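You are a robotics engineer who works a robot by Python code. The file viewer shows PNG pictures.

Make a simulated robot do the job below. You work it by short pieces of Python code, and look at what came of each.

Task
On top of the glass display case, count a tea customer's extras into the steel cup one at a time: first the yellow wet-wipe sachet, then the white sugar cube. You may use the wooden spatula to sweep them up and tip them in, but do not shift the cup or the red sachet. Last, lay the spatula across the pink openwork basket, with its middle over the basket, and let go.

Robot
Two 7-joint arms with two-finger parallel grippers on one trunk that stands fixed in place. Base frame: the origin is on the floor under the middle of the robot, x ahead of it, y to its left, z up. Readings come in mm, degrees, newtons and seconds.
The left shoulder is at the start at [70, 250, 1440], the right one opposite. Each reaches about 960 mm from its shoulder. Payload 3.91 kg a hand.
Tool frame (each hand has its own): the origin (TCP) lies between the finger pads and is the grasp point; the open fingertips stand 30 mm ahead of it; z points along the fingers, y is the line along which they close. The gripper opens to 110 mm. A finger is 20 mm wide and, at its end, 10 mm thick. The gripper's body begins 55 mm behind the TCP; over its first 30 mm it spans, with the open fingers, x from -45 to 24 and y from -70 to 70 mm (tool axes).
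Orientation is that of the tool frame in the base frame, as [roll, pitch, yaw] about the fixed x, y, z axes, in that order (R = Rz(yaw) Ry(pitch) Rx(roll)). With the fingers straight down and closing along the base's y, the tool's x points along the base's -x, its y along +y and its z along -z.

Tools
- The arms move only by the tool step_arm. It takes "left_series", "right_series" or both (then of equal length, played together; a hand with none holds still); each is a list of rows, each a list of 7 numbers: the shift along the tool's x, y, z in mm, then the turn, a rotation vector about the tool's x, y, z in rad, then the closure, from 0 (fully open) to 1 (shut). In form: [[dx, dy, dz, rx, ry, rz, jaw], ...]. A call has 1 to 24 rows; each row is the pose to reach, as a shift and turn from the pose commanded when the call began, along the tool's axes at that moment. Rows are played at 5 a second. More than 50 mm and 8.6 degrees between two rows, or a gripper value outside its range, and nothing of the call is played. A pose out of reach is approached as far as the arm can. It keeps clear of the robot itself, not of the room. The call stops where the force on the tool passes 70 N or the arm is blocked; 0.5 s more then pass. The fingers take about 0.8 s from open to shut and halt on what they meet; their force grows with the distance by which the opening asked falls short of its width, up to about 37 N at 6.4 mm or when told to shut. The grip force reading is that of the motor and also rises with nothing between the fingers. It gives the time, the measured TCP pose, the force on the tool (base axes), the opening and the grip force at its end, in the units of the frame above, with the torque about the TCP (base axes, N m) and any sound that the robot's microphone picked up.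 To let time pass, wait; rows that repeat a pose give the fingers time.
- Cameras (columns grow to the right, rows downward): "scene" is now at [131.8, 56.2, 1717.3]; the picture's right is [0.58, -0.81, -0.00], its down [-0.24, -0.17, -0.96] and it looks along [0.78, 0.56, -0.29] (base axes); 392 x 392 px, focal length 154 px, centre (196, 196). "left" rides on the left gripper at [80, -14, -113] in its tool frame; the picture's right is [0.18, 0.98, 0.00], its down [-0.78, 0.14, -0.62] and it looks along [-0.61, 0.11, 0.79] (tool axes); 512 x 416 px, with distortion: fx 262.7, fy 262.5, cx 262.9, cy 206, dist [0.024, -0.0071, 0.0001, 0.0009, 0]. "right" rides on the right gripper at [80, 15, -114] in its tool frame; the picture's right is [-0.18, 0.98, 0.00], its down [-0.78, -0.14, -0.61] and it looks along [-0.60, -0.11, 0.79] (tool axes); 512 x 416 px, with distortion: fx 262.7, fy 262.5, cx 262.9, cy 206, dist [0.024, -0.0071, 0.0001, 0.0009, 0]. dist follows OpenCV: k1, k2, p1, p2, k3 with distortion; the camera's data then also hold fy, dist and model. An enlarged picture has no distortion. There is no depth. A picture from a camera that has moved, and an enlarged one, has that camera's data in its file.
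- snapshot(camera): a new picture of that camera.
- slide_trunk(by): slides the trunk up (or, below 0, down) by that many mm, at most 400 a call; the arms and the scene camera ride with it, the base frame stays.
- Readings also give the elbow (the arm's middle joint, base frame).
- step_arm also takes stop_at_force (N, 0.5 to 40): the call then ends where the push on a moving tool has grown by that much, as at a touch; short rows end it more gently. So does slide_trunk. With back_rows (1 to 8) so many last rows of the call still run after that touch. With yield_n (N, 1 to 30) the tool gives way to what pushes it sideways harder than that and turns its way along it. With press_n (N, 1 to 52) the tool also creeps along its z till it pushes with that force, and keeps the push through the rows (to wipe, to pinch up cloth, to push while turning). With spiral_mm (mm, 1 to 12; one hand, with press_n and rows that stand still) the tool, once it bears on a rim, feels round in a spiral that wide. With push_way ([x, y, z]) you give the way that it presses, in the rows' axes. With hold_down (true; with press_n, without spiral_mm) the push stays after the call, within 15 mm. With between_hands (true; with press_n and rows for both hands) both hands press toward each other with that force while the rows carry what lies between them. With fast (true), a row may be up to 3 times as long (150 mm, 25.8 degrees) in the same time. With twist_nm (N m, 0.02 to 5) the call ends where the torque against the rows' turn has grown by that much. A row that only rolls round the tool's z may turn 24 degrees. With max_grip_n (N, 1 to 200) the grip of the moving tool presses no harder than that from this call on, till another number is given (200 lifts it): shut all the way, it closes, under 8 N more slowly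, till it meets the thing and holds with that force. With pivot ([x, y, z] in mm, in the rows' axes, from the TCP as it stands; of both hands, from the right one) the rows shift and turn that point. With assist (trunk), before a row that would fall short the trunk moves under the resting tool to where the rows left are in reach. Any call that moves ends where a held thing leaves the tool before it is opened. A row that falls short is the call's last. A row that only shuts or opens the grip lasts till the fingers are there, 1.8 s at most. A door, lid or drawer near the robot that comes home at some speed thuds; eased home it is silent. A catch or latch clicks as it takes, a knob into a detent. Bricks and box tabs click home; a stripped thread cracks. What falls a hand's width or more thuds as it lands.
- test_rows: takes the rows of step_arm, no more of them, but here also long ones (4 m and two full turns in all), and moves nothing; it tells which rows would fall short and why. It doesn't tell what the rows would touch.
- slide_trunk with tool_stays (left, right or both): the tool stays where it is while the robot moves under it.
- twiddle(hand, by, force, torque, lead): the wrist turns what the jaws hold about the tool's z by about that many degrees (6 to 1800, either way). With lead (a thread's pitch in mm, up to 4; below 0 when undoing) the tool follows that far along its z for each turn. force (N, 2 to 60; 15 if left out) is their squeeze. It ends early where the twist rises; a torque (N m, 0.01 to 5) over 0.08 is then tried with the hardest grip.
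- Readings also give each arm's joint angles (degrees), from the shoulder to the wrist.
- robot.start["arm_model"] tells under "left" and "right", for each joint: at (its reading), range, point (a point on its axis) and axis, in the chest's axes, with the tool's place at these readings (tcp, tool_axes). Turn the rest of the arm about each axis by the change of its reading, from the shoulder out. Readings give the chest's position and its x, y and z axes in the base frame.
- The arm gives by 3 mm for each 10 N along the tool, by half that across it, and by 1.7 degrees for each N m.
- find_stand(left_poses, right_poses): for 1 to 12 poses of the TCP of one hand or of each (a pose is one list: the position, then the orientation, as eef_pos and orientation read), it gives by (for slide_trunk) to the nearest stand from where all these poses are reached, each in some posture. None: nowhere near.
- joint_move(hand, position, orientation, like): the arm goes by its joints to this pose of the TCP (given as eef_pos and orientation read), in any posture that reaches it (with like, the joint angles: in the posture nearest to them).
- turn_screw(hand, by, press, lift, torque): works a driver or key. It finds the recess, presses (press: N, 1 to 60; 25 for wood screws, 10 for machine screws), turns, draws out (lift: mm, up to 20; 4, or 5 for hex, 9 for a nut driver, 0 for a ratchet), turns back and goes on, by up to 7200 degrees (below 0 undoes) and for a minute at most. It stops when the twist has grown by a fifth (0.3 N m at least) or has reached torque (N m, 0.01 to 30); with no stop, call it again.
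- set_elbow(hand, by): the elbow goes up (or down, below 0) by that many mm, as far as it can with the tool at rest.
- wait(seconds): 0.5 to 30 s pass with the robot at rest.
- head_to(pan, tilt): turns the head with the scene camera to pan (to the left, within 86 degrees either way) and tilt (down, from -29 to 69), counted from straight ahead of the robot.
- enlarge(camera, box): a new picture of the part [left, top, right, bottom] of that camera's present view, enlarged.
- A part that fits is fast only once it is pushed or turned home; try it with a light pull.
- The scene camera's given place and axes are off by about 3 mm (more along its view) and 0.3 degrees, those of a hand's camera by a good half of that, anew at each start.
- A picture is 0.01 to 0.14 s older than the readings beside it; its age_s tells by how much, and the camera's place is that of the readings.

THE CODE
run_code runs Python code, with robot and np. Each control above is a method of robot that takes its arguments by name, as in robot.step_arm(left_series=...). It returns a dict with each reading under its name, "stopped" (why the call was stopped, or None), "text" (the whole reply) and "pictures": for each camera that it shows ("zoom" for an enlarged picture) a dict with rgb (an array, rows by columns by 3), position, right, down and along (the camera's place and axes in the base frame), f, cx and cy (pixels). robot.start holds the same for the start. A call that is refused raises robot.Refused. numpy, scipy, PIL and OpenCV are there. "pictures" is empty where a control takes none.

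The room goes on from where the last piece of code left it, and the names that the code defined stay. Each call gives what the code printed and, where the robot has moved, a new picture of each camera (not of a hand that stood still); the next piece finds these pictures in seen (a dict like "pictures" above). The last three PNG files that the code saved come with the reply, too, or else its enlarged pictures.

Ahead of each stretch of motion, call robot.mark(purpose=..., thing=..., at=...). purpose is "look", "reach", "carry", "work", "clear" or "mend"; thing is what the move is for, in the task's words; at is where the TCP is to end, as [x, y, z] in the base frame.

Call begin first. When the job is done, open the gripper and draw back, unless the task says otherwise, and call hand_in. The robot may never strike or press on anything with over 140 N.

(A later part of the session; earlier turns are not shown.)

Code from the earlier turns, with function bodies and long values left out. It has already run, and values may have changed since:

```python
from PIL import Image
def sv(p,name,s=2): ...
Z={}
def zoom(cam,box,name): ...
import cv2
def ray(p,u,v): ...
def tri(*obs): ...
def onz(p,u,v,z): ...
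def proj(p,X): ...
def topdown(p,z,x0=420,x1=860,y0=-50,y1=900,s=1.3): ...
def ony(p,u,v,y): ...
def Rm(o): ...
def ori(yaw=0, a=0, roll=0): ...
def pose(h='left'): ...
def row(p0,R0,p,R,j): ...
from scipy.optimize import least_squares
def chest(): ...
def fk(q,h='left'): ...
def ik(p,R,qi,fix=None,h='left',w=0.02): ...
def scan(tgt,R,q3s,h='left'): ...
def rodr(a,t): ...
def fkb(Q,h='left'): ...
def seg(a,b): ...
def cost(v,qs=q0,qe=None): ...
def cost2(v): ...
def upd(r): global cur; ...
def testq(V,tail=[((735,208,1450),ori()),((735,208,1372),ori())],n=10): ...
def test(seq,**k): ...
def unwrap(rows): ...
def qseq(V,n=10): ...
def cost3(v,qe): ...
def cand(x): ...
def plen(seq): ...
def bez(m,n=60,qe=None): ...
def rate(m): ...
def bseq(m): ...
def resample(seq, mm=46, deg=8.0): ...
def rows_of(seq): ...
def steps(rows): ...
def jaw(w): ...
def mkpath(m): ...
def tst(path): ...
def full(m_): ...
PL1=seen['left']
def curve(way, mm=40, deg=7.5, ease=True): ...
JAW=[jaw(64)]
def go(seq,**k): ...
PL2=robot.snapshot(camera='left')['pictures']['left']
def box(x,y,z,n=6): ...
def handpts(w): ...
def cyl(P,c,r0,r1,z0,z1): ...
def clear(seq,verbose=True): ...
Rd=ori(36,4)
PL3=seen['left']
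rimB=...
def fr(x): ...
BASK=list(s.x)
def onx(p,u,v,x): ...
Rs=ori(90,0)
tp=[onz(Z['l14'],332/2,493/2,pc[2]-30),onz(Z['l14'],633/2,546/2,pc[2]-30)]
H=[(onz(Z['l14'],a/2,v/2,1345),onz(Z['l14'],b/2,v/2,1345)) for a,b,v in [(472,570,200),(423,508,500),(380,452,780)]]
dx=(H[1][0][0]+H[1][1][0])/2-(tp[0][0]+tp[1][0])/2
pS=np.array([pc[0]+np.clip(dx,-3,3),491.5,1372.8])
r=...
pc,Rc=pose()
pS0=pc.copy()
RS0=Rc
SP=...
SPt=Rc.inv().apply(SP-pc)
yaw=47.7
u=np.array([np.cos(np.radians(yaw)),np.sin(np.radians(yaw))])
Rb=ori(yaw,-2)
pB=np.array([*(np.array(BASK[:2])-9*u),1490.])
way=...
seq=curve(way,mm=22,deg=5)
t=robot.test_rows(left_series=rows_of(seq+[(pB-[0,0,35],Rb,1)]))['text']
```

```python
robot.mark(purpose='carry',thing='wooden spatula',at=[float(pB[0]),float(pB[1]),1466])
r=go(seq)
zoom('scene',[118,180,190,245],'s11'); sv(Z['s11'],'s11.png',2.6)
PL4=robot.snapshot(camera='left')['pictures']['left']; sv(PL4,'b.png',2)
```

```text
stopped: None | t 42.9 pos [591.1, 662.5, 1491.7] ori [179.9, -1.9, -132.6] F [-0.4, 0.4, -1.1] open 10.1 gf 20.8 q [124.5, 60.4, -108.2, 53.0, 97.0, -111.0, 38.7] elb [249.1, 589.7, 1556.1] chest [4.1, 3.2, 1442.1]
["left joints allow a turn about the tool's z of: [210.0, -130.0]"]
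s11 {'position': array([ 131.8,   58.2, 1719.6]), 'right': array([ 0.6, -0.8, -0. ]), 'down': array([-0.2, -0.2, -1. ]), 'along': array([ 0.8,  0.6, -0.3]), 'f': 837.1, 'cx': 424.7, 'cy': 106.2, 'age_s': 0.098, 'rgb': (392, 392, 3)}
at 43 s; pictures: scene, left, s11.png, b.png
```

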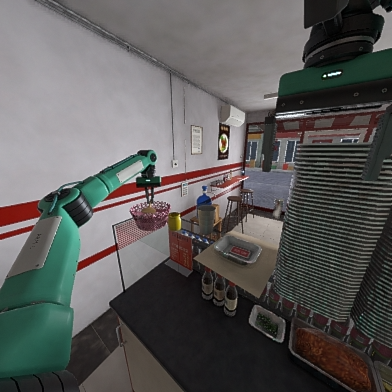

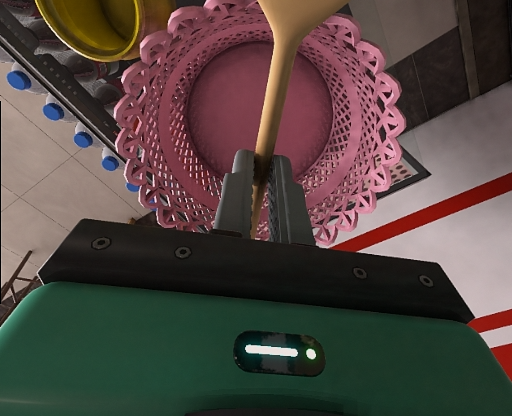

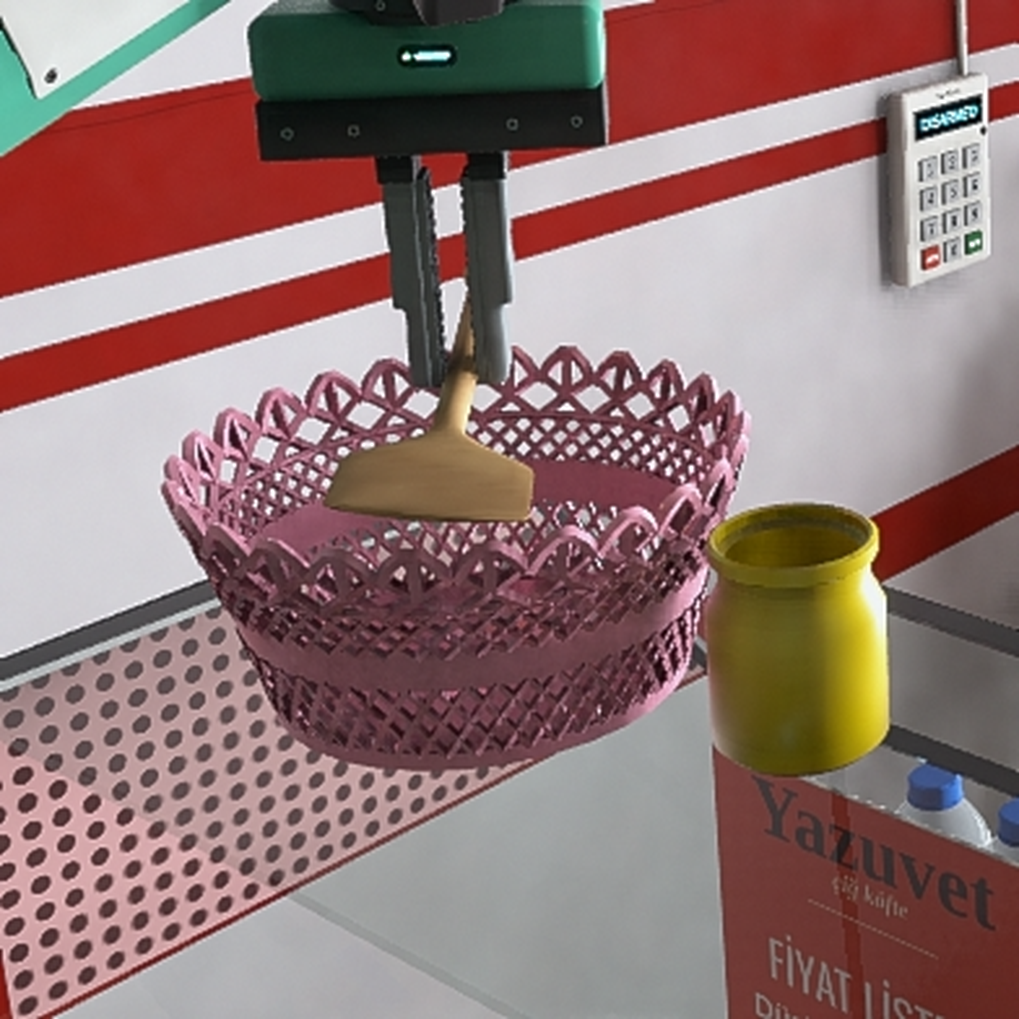

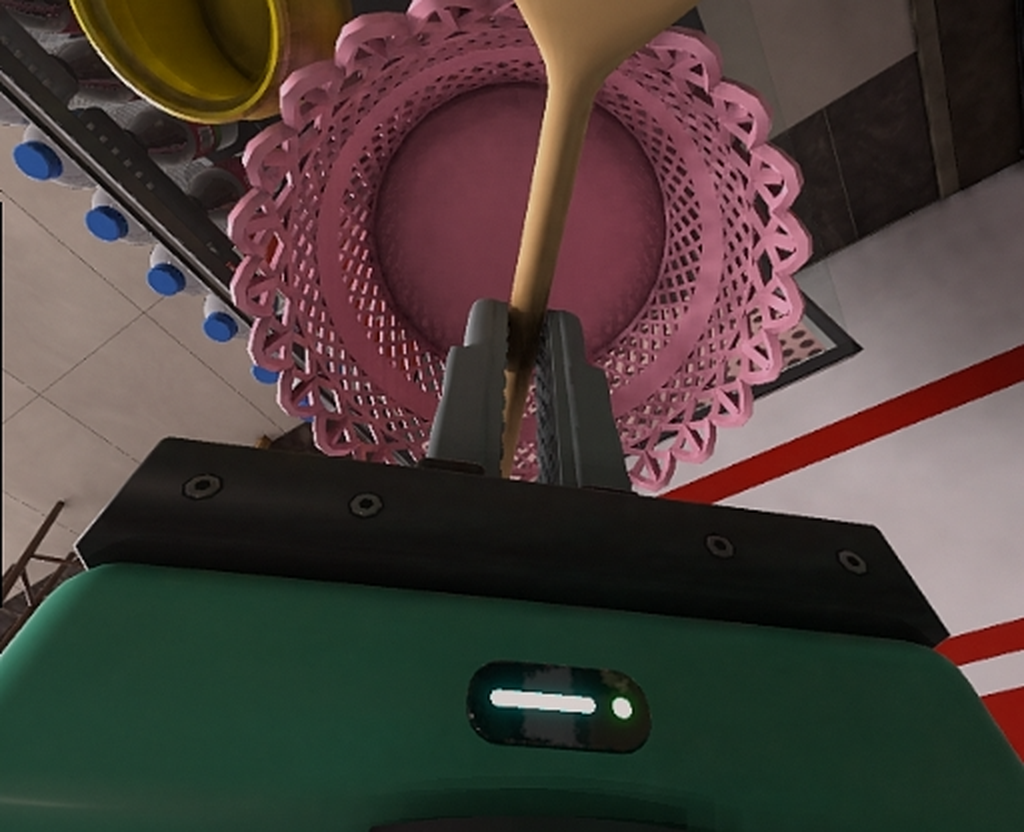

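```python
rimC=[(PL4,[(345,30),(285,85),(248,155),(230,225),(235,295),(252,355),(285,405),(325,447),(710,42),(765,103),(797,175),(808,250),(800,315),(778,372),(745,418),(705,455),(657,485)],2),
      (Z['s11'],[(388,360),(332,371),(277,390),(232,408),(196,433),(172,458),(568,347),(620,350),(667,360),(703,373),(733,392),(228,528),(275,540),(340,548),(415,548),(495,541),(570,526),(635,506),(688,485)],2.6)]
def fr(x): return [np.hypot(*(onz(p,u/s,v/s,x[2])[:2]-x[:2]))-x[3] for p,L,s in rimB+rimC for u,v in L]
s=least_squares(fr,[597,672,1435,100],loss='soft_l1',f_scale=2); print('basket',s.x); B2=s.x
for p,L,k in rimC:
    Q=np.array([onz(p,u/k,v/k,B2[2]) for u,v in L]); s2=least_squares(lambda x:np.hypot(*(Q[:,:2]-x[:2]).T)-x[2],[597,672,100]); print(s2.x,np.sort(np.degrees(np.arctan2(*(Q[:,:2]-s2.x[:2])[:,::-1].T))))
pc,Rc=pose()
print('blade tip corners pred',[proj(Z['s11'],pc+Rc.apply(RS0.inv().apply(np.array(x)-pS0)))*2.6 for x in [(531.4,355.2,1341.4),(476.5,354.2,1351.8),(503,638.5,1353)]])
```

```text
basket [ 597.5  671.4 1436.1   99.4]
[598.7 670.3  98.4] [-166.6 -153.1  -95.   -81.9  -68.3  -54.7  -40.6  -26.9  -13.3    0.8   96.   110.6  124.1  137.4  151.1  164.8  179.5]
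[596.9 672.8  99.8] [-177.5 -165.4 -151.8 -138.1 -124.1 -110.1  -96.   -82.6  -27.2  -11.9    1.4   15.4   28.1   69.1   81.8   96.6  109.2  124.3  138.4]
blade tip corners pred [array([527.9, 517.6]), array([329.7, 499.3]), array([490.8, 252.4])]
at 43 s; pictures: none, as the robot has not moved
```

```python
Rb=ori(48.5,-2); xy=np.array([591.7,664.8])
seq=[(np.array([*(xy if i else (xy+pc[:2])/2),z]),Rb,1.0) for i,z in enumerate((1485,1478,1473,1470,1467.5,1465,1462.5,1460,1457.5,1455))]
r=go(seq,stop_at_force=1.6)
print(r['left_moment'])
zoom('scene',[118,180,190,245],'s12'); sv(Z['s12'],'s12.png',2.6)
```

```text
stopped: stopped in row 10 (left hand): the force on the tool changed by as much as was asked; the commanded pose now lies on the row's line, as far along as the tool got | t 45.5 pos [594.7, 665.4, 1459.9] ori [179.8, -1.9, -131.5] F [-0.9, 0.0, -0.4] open 10.1 gf 20.8 q [121.5, 62.3, -107.5, 55.0, 96.7, -108.3, 40.2] elb [246.1, 597.0, 1544.5] chest [4.3, 3.3, 1442.1]
["left joints allow a turn about the tool's z of: [210.0, -130.0]", "stopped in row 10 (left hand): the force on the tool changed by as much as was asked; the commanded pose now lies on the row's line, as far along as the tool got"]
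[-0.02, 0.02, -0.01]
s12 {'position': array([ 132.1,   58.3, 1719.5]), 'right': array([ 0.6, -0.8, -0. ]), 'down': array([-0.2, -0.2, -1. ]), 'along': array([ 0.8,  0.6, -0.3]), 'f': 837.1, 'cx': 424.7, 'cy': 106.2, 'age_s': 0.101, 'rgb': (392, 392, 3)}
at 45 s; pictures: scene, left, s12.png
```

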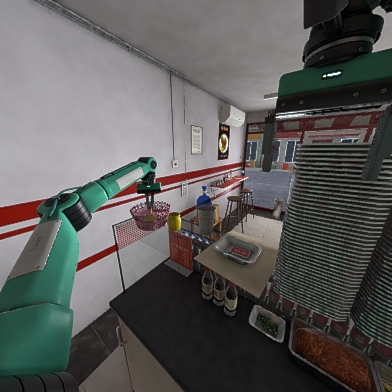

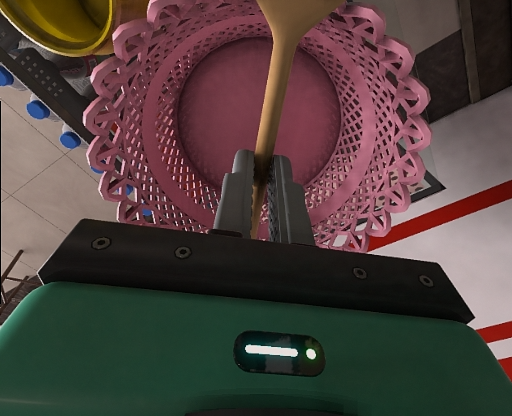

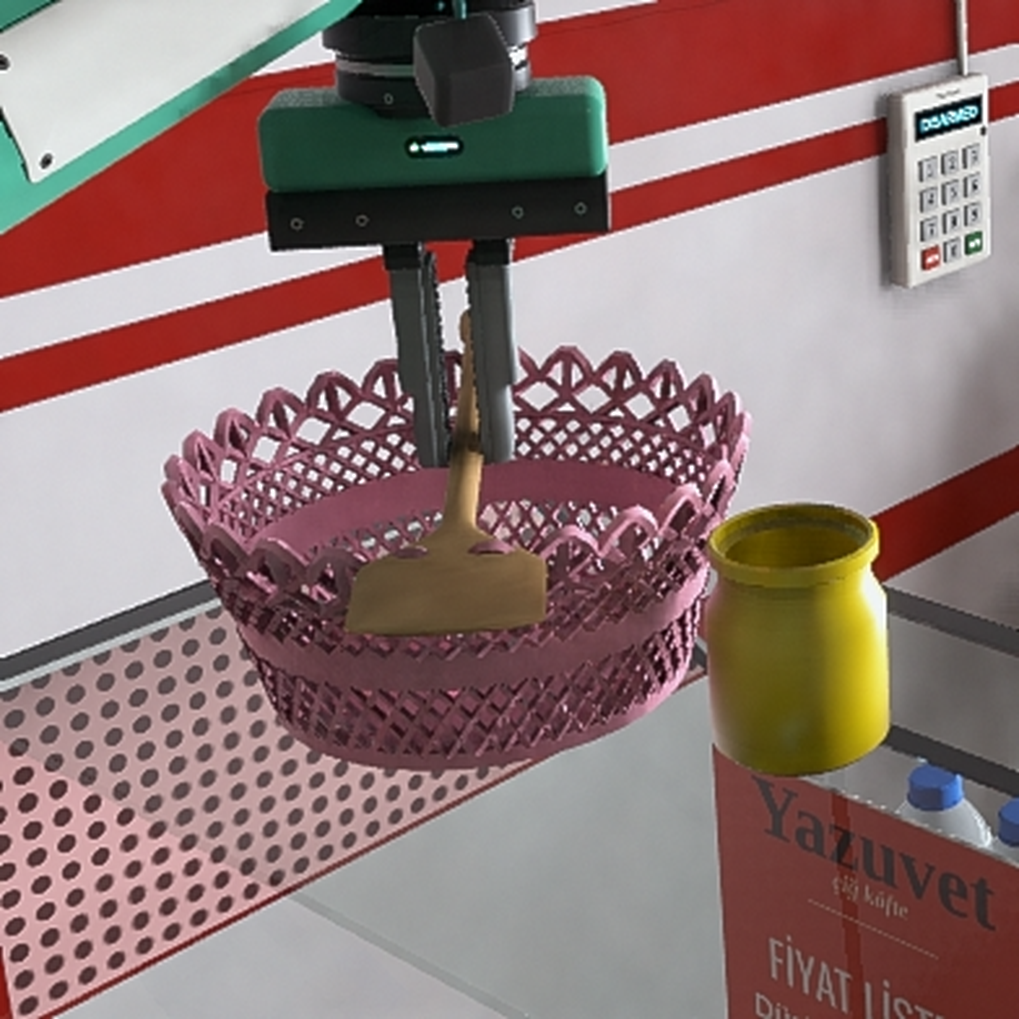

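```python
pc,Rc=pose()
pEnd=np.array([520,585,1570.])
robot.mark(purpose='clear',thing='wooden spatula',at=pEnd.tolist())
JAW[0]=jaw(34)
seq=[(pc,Rc,jaw(34))]+curve([(pc+[0,0,22],Rc,jaw(44)),(pc+[-8,-9,62],ori(48,2),jaw(70)),(pEnd,ori(45,14),0.0)],mm=26,deg=6)
t=robot.test_rows(left_series=rows_of(seq))['text']; print(t,len(seq))
if t.startswith('every'):
    r=go(seq)
    zoom('scene',[118,180,190,245],'s13'); sv(Z['s13'],'s13.png',2.6)
    zoom('scene',[185,190,275,280],'s14'); sv(Z['s14'],'s14.png',2.2)
    PL5=robot.snapshot(camera='left')['pictures']['left']; sv(PL5,'b.png',2)
```

```text
every row is in reach 8
stopped: None | t 48.4 pos [519.5, 584.9, 1570.4] ori [-179.7, 13.8, -134.7] F [0.3, 0.4, -0.8] open 109.9 gf 0.1 q [136.5, 69.7, -102.2, 84.0, 90.0, -115.4, 55.0] elb [182.1, 617.5, 1553.3] chest [3.5, 2.7, 1442.1]
["left joints allow a turn about the tool's z of: [220.0, -110.0]"]
s13 {'position': array([ 130.9,   57.7, 1719.6]), 'right': array([ 0.6, -0.8,  0. ]), 'down': array([-0.2, -0.2, -1. ]), 'along': array([ 0.8,  0.6, -0.3]), 'f': 837.1, 'cx': 424.7, 'cy': 106.2, 'age_s': 0.096, 'rgb': (392, 392, 3)}
s14 {'position': array([ 130.9,   57.7, 1719.6]), 'right': array([ 0.6, -0.8,  0. ]), 'down': array([-0.2, -0.2, -1. ]), 'along': array([ 0.8,  0.6, -0.3]), 'f': 669.6, 'cx': 47.9, 'cy': 26.1, 'age_s': 0.096, 'rgb': (392, 392, 3)}
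at 48 s; pictures: scene, left, s13.png, s14.png, b.png
```

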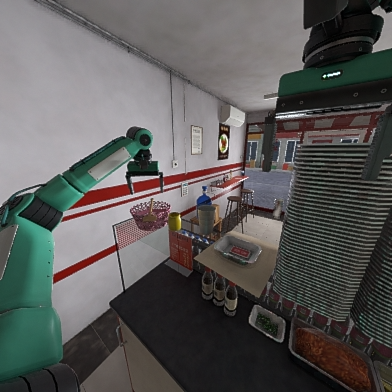

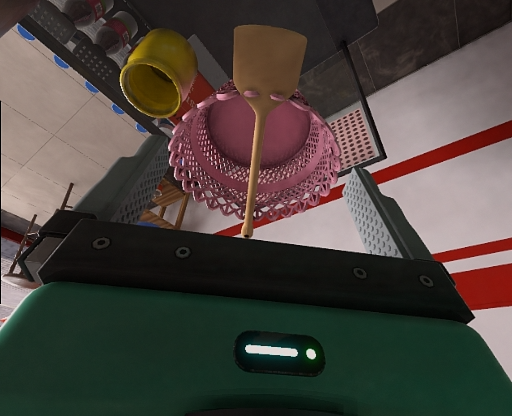

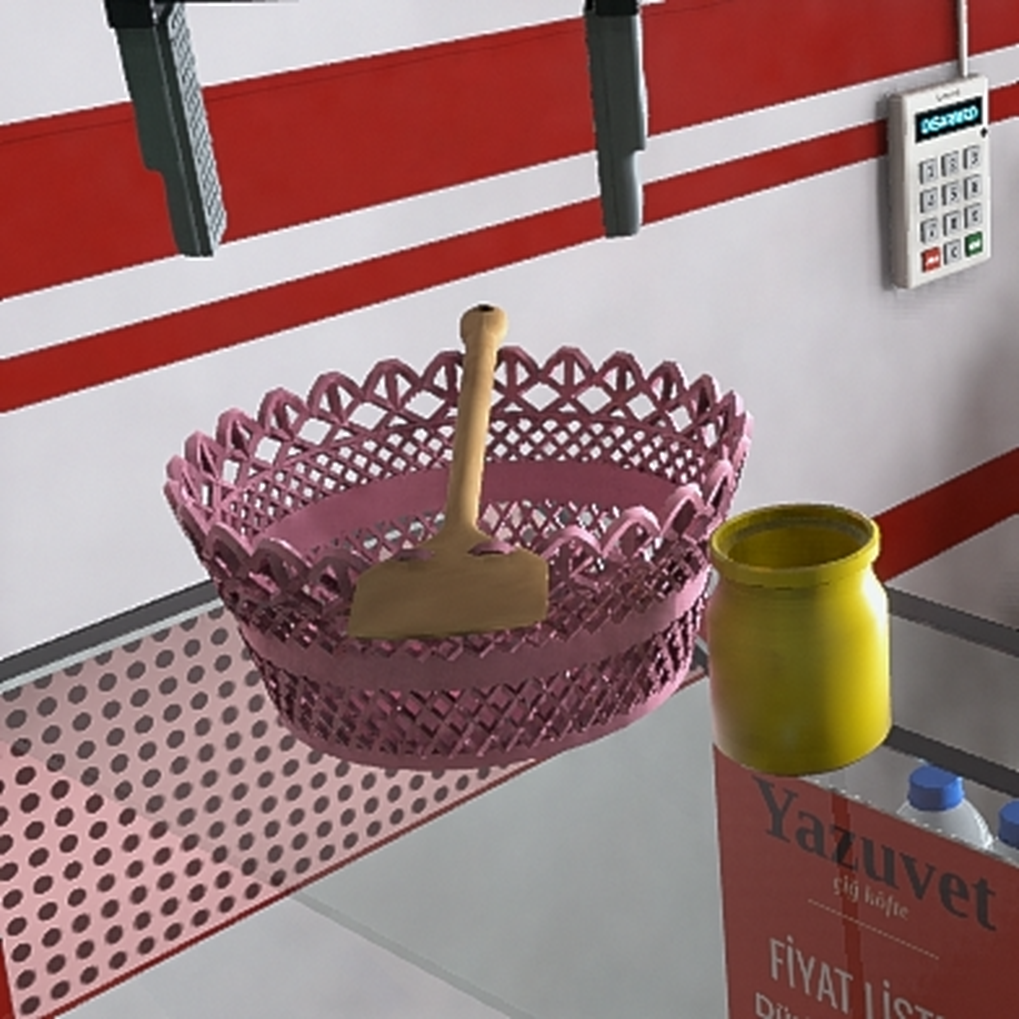

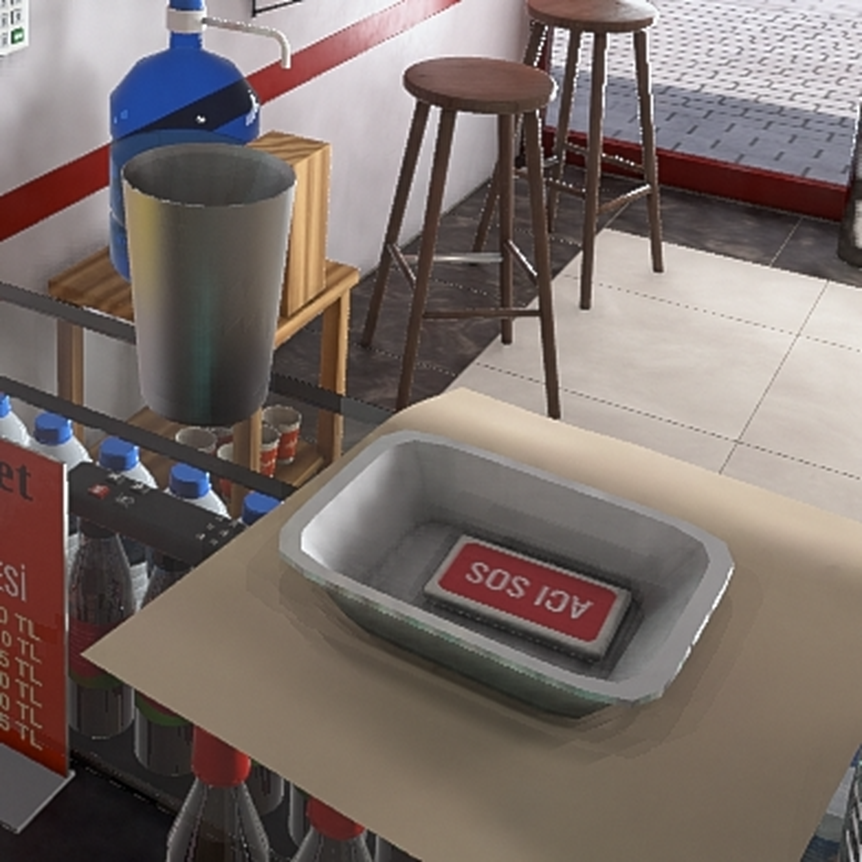

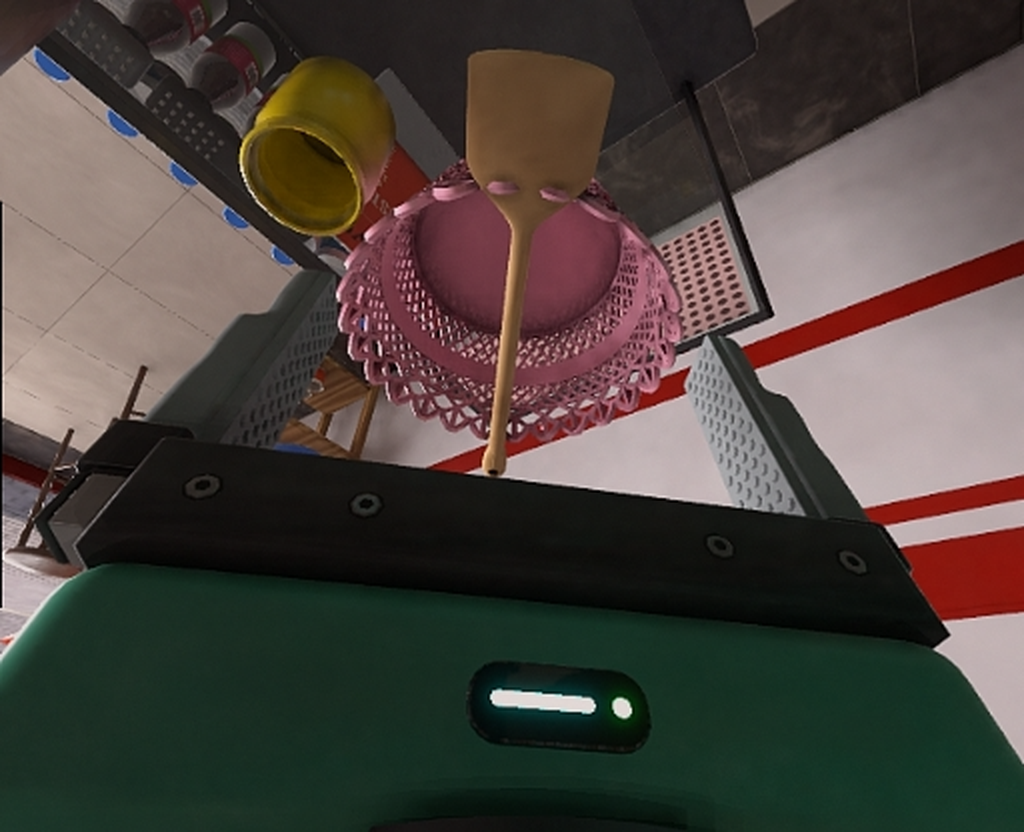

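```python
a=onz(PL5,540/2,55/2,1432); b=onz(PL5,494/2,477/2,1440); print('ends',a,b,'mid',(a+b)/2,'basket',B2[:2])
print('cup now',[onz(Z['s14'],u/2.2,v/2.2,1462) for u,v in [(121,173),(296,178)]],'start',[onz(Z['s4'],u/2.5,v/2.5,1462) for u,v in [(620,165),(857,170)]])
print('red now',[onz(Z['s14'],u/2.2,v/2.2,1349.7) for u,v in [(603,655),(631,592),(461,534),(424,590)]])
print('red start',[onz(Z['s2'],u/2.5,v/2.5,1349.7) for u,v in [(585,635),(615,535),(345,460),(297,550)]])
```

```text
ends [ 500.9  558.5 1432. ] [ 694.5  782.  1440. ] mid [ 597.7  670.2 1436. ] basket [597.5 671.4]
cup now [array([ 671.6,  434.6, 1462. ]), array([ 714.5,  363.2, 1462. ])] start [array([ 671.7,  433.7, 1462. ]), array([ 715.5,  363.7, 1462. ])]
red now [array([ 610.5,  173.8, 1349.7]), array([ 653.5,  176.4, 1349.7]), array([ 650.7,  245.9, 1349.7]), array([ 607.3,  243.3, 1349.7])]
red start [array([ 612.2,  177.1, 1349.7]), array([ 654.1,  183.1, 1349.7]), array([ 644.4,  251.3, 1349.7]), array([ 602.1,  245.9, 1349.7])]
at 48 s; pictures: none, as the robot has not moved
```

```python
zoom('scene',[208,215,273,280],'s15')
ims=[]
for nm,p in [('t0 scene',Z['s2']),('t0 left',Z['l1']),('t11 left',PL1),('t14 left',PL2),('t27 scene',Z['s8']),('t48 scene',Z['s15'])]:
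    im=topdown(p,1349.7,560,720,130,320,s=2.2); cv2.putText(im,nm,(150,345),0,0.6,(255,255,0),2); ims.append(im)
Image.fromarray(np.vstack([np.hstack(ims[:3]),np.hstack(ims[3:])])).save('a.png')
Image.fromarray(np.hstack([Z['s2']['rgb'],Z['s15']['rgb']])).resize((1568,784),Image.LANCZOS).save('b.png')
```

```text
s15 {'position': array([ 130.9,   57.7, 1719.6]), 'right': array([ 0.6, -0.8,  0. ]), 'down': array([-0.2, -0.2, -1. ]), 'along': array([ 0.8,  0.6, -0.3]), 'f': 927.2, 'cx': -72.4, 'cy': -114.6, 'age_s': 0.096, 'rgb': (392, 392, 3)}
at 48 s; pictures: s15.png, a.png, b.png
```

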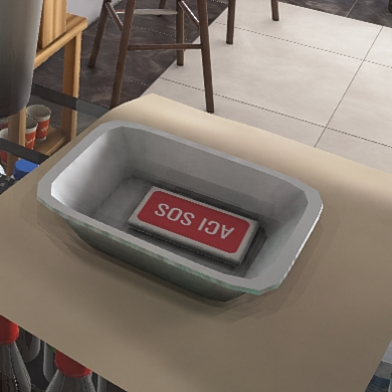

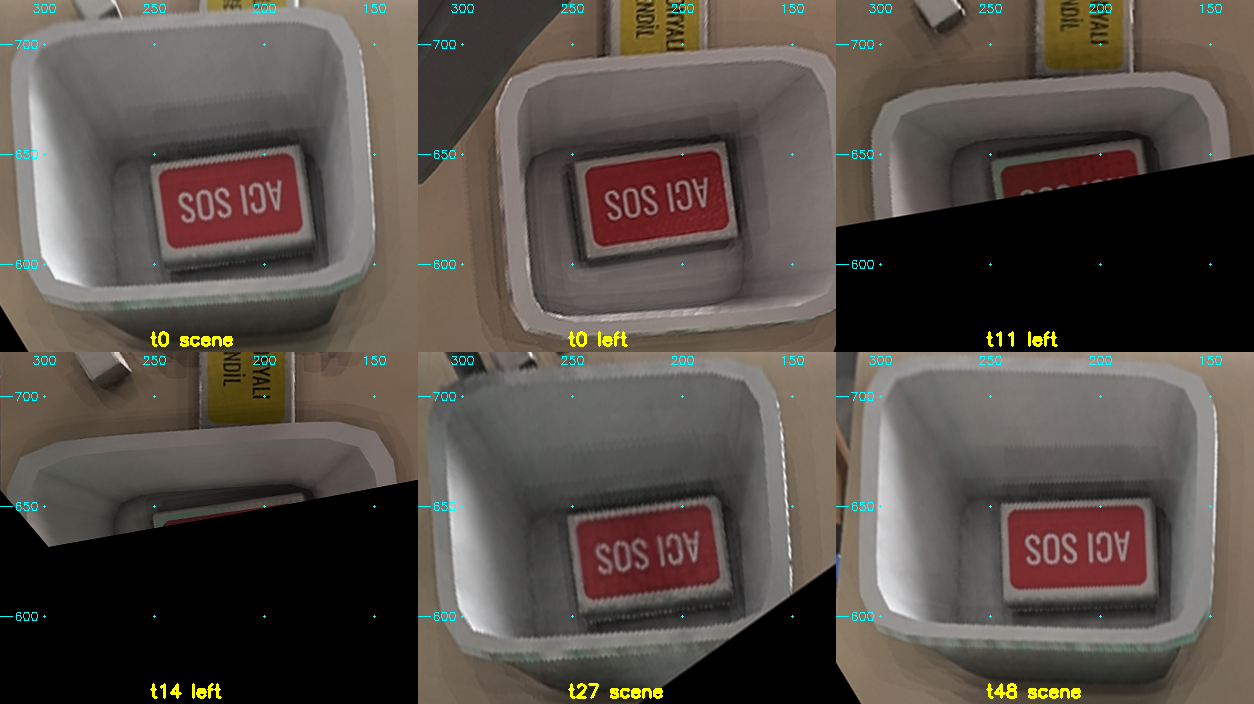

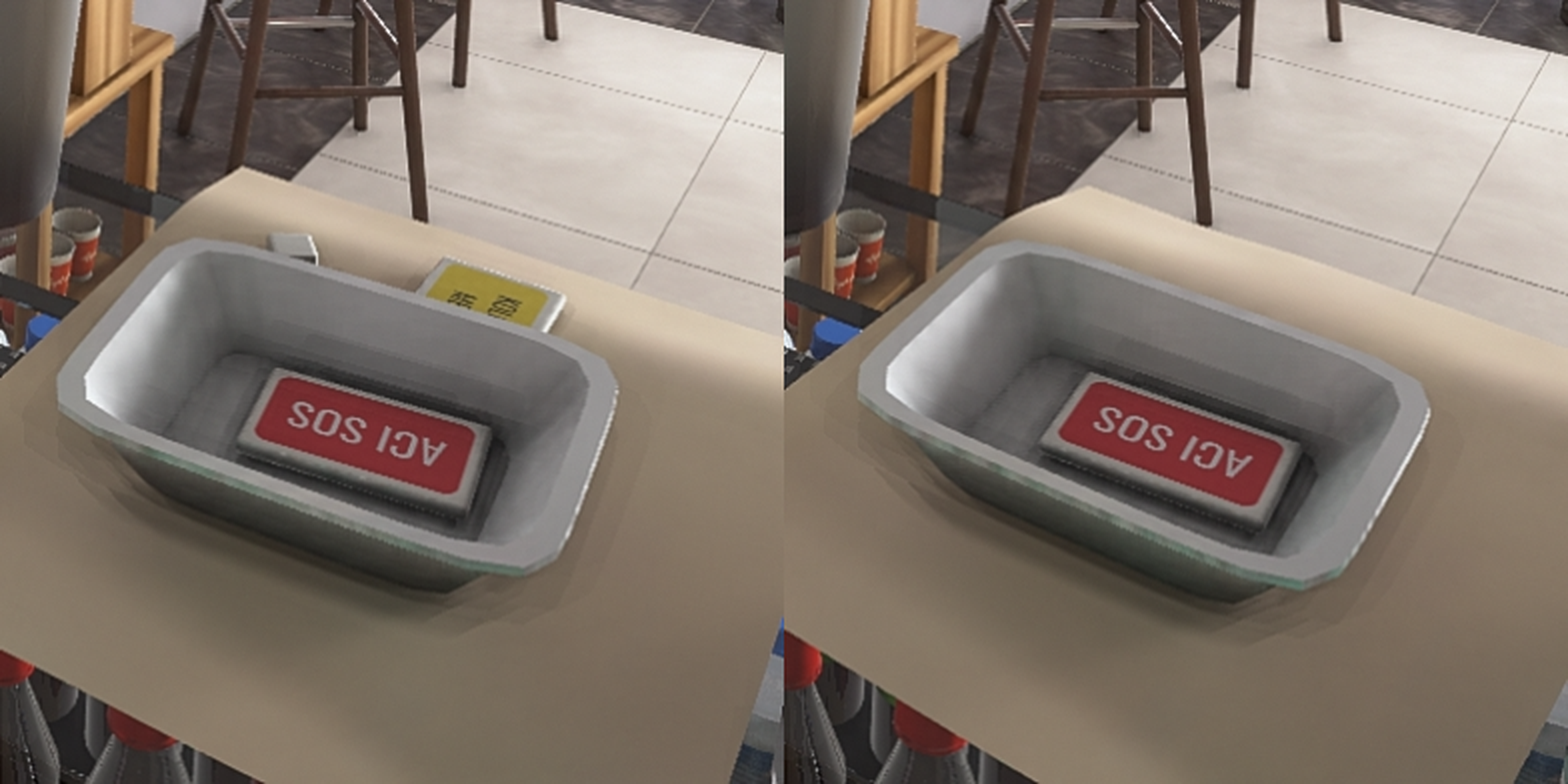

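```python
print('paper near-left',onz(Z['s4'],553/2.5,860/2.5,1342),onz(Z['s9'],905/2.5,768/2.5,1342),onz(Z['s10'],880/2.5,793/2.5,1342),onz(Z['s14'],81/2.2,654/2.2,1342))
def redpose(p,z=1349.7):
    s=4; im=topdown(p,z,590,670,160,265,s=s).astype(int)
    m=((im[...,0]-im[...,1]>45)&(im[...,0]-im[...,2]>35)).astype(np.uint8)
    P=cv2.convexHull(cv2.findNonZero(cv2.morphologyEx(m,cv2.MORPH_OPEN,np.ones((3,3)))))
    (cx,cy),(w,h),a=cv2.minAreaRect(P); return np.array([670-cy/s,265-cx/s,w/s,h/s,a])
for n in ('s1','s2','s8','s14','s15'): print(n,redpose(Z[n]))
zoom('right',[280,70,450,240],'r4')
Image.fromarray(np.hstack([Z['r1']['rgb'],Z['r4']['rgb']])).save('a.png')
ims=[]
for nm,p in [('t0 right',Z['r1']),('t29 left',Z['l10']),('t32 left',PL3),('t48 right',Z['r4'])]:
    im=topdown(p,1341,470,820,40,360,s=1.2); cv2.putText(im,nm,(150,410),0,0.6,(255,255,0),2); ims.append(im)
Image.fromarray(np.hstack(ims)).save('b.png')
```

```text
paper near-left [ 491.8  329.5 1342. ] [ 505.6  336.2 1342. ] [ 506.1  337.2 1342. ] [ 506.3  337.  1342. ]
s1 [628.7 215.6  33.4  60.7  82.3]
s2 [628.7 215.3  35.7  62.   82.3]
s8 [629.  215.6  34.3  61.4  82.4]
s14 [631.3 210.7  35.2  61.8  88. ]
s15 [631.2 210.5  35.7  62.1  88. ]
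r4 {'position': array([ 341.2,   67.1, 1825.7]), 'right': array([ 0.2,  1. , -0. ]), 'down': array([ 0.8, -0.1,  0.6]), 'along': array([ 0.6, -0.1, -0.8]), 'f': 645.5, 'cx': 8.1, 'cy': 332.4, 'age_s': 0.098, 'rgb': (416, 512, 3)}
at 48 s; pictures: r4.png, a.png, b.png
```

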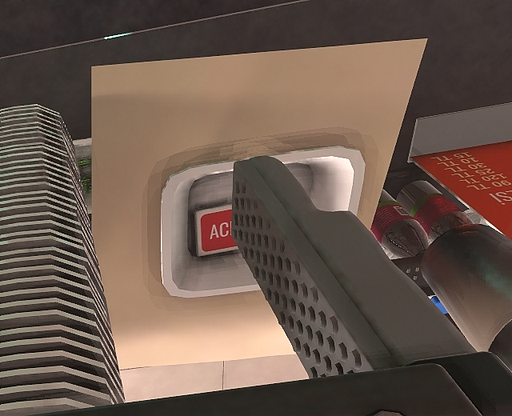

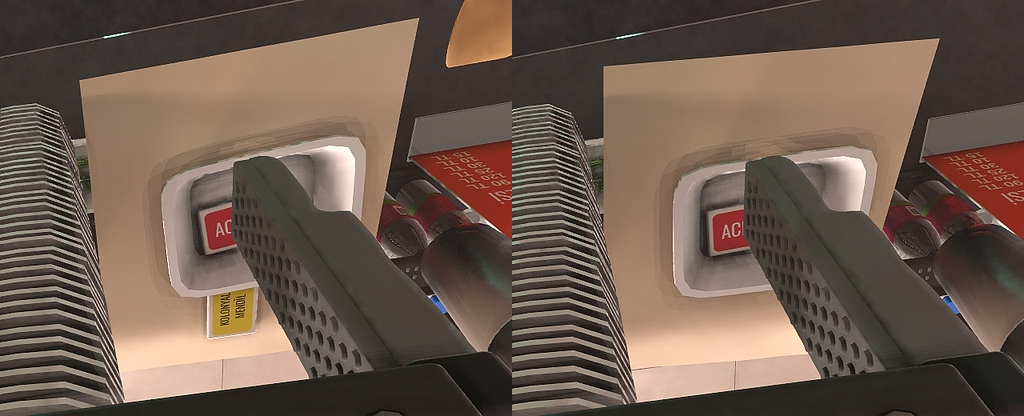

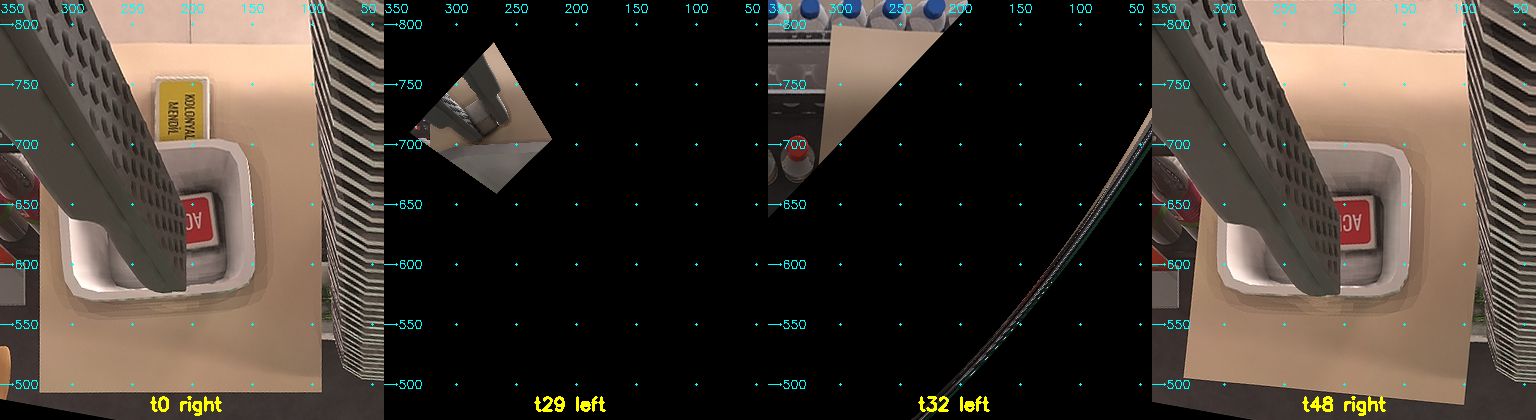

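Request:
hand_in()

```text
Handed in.
```

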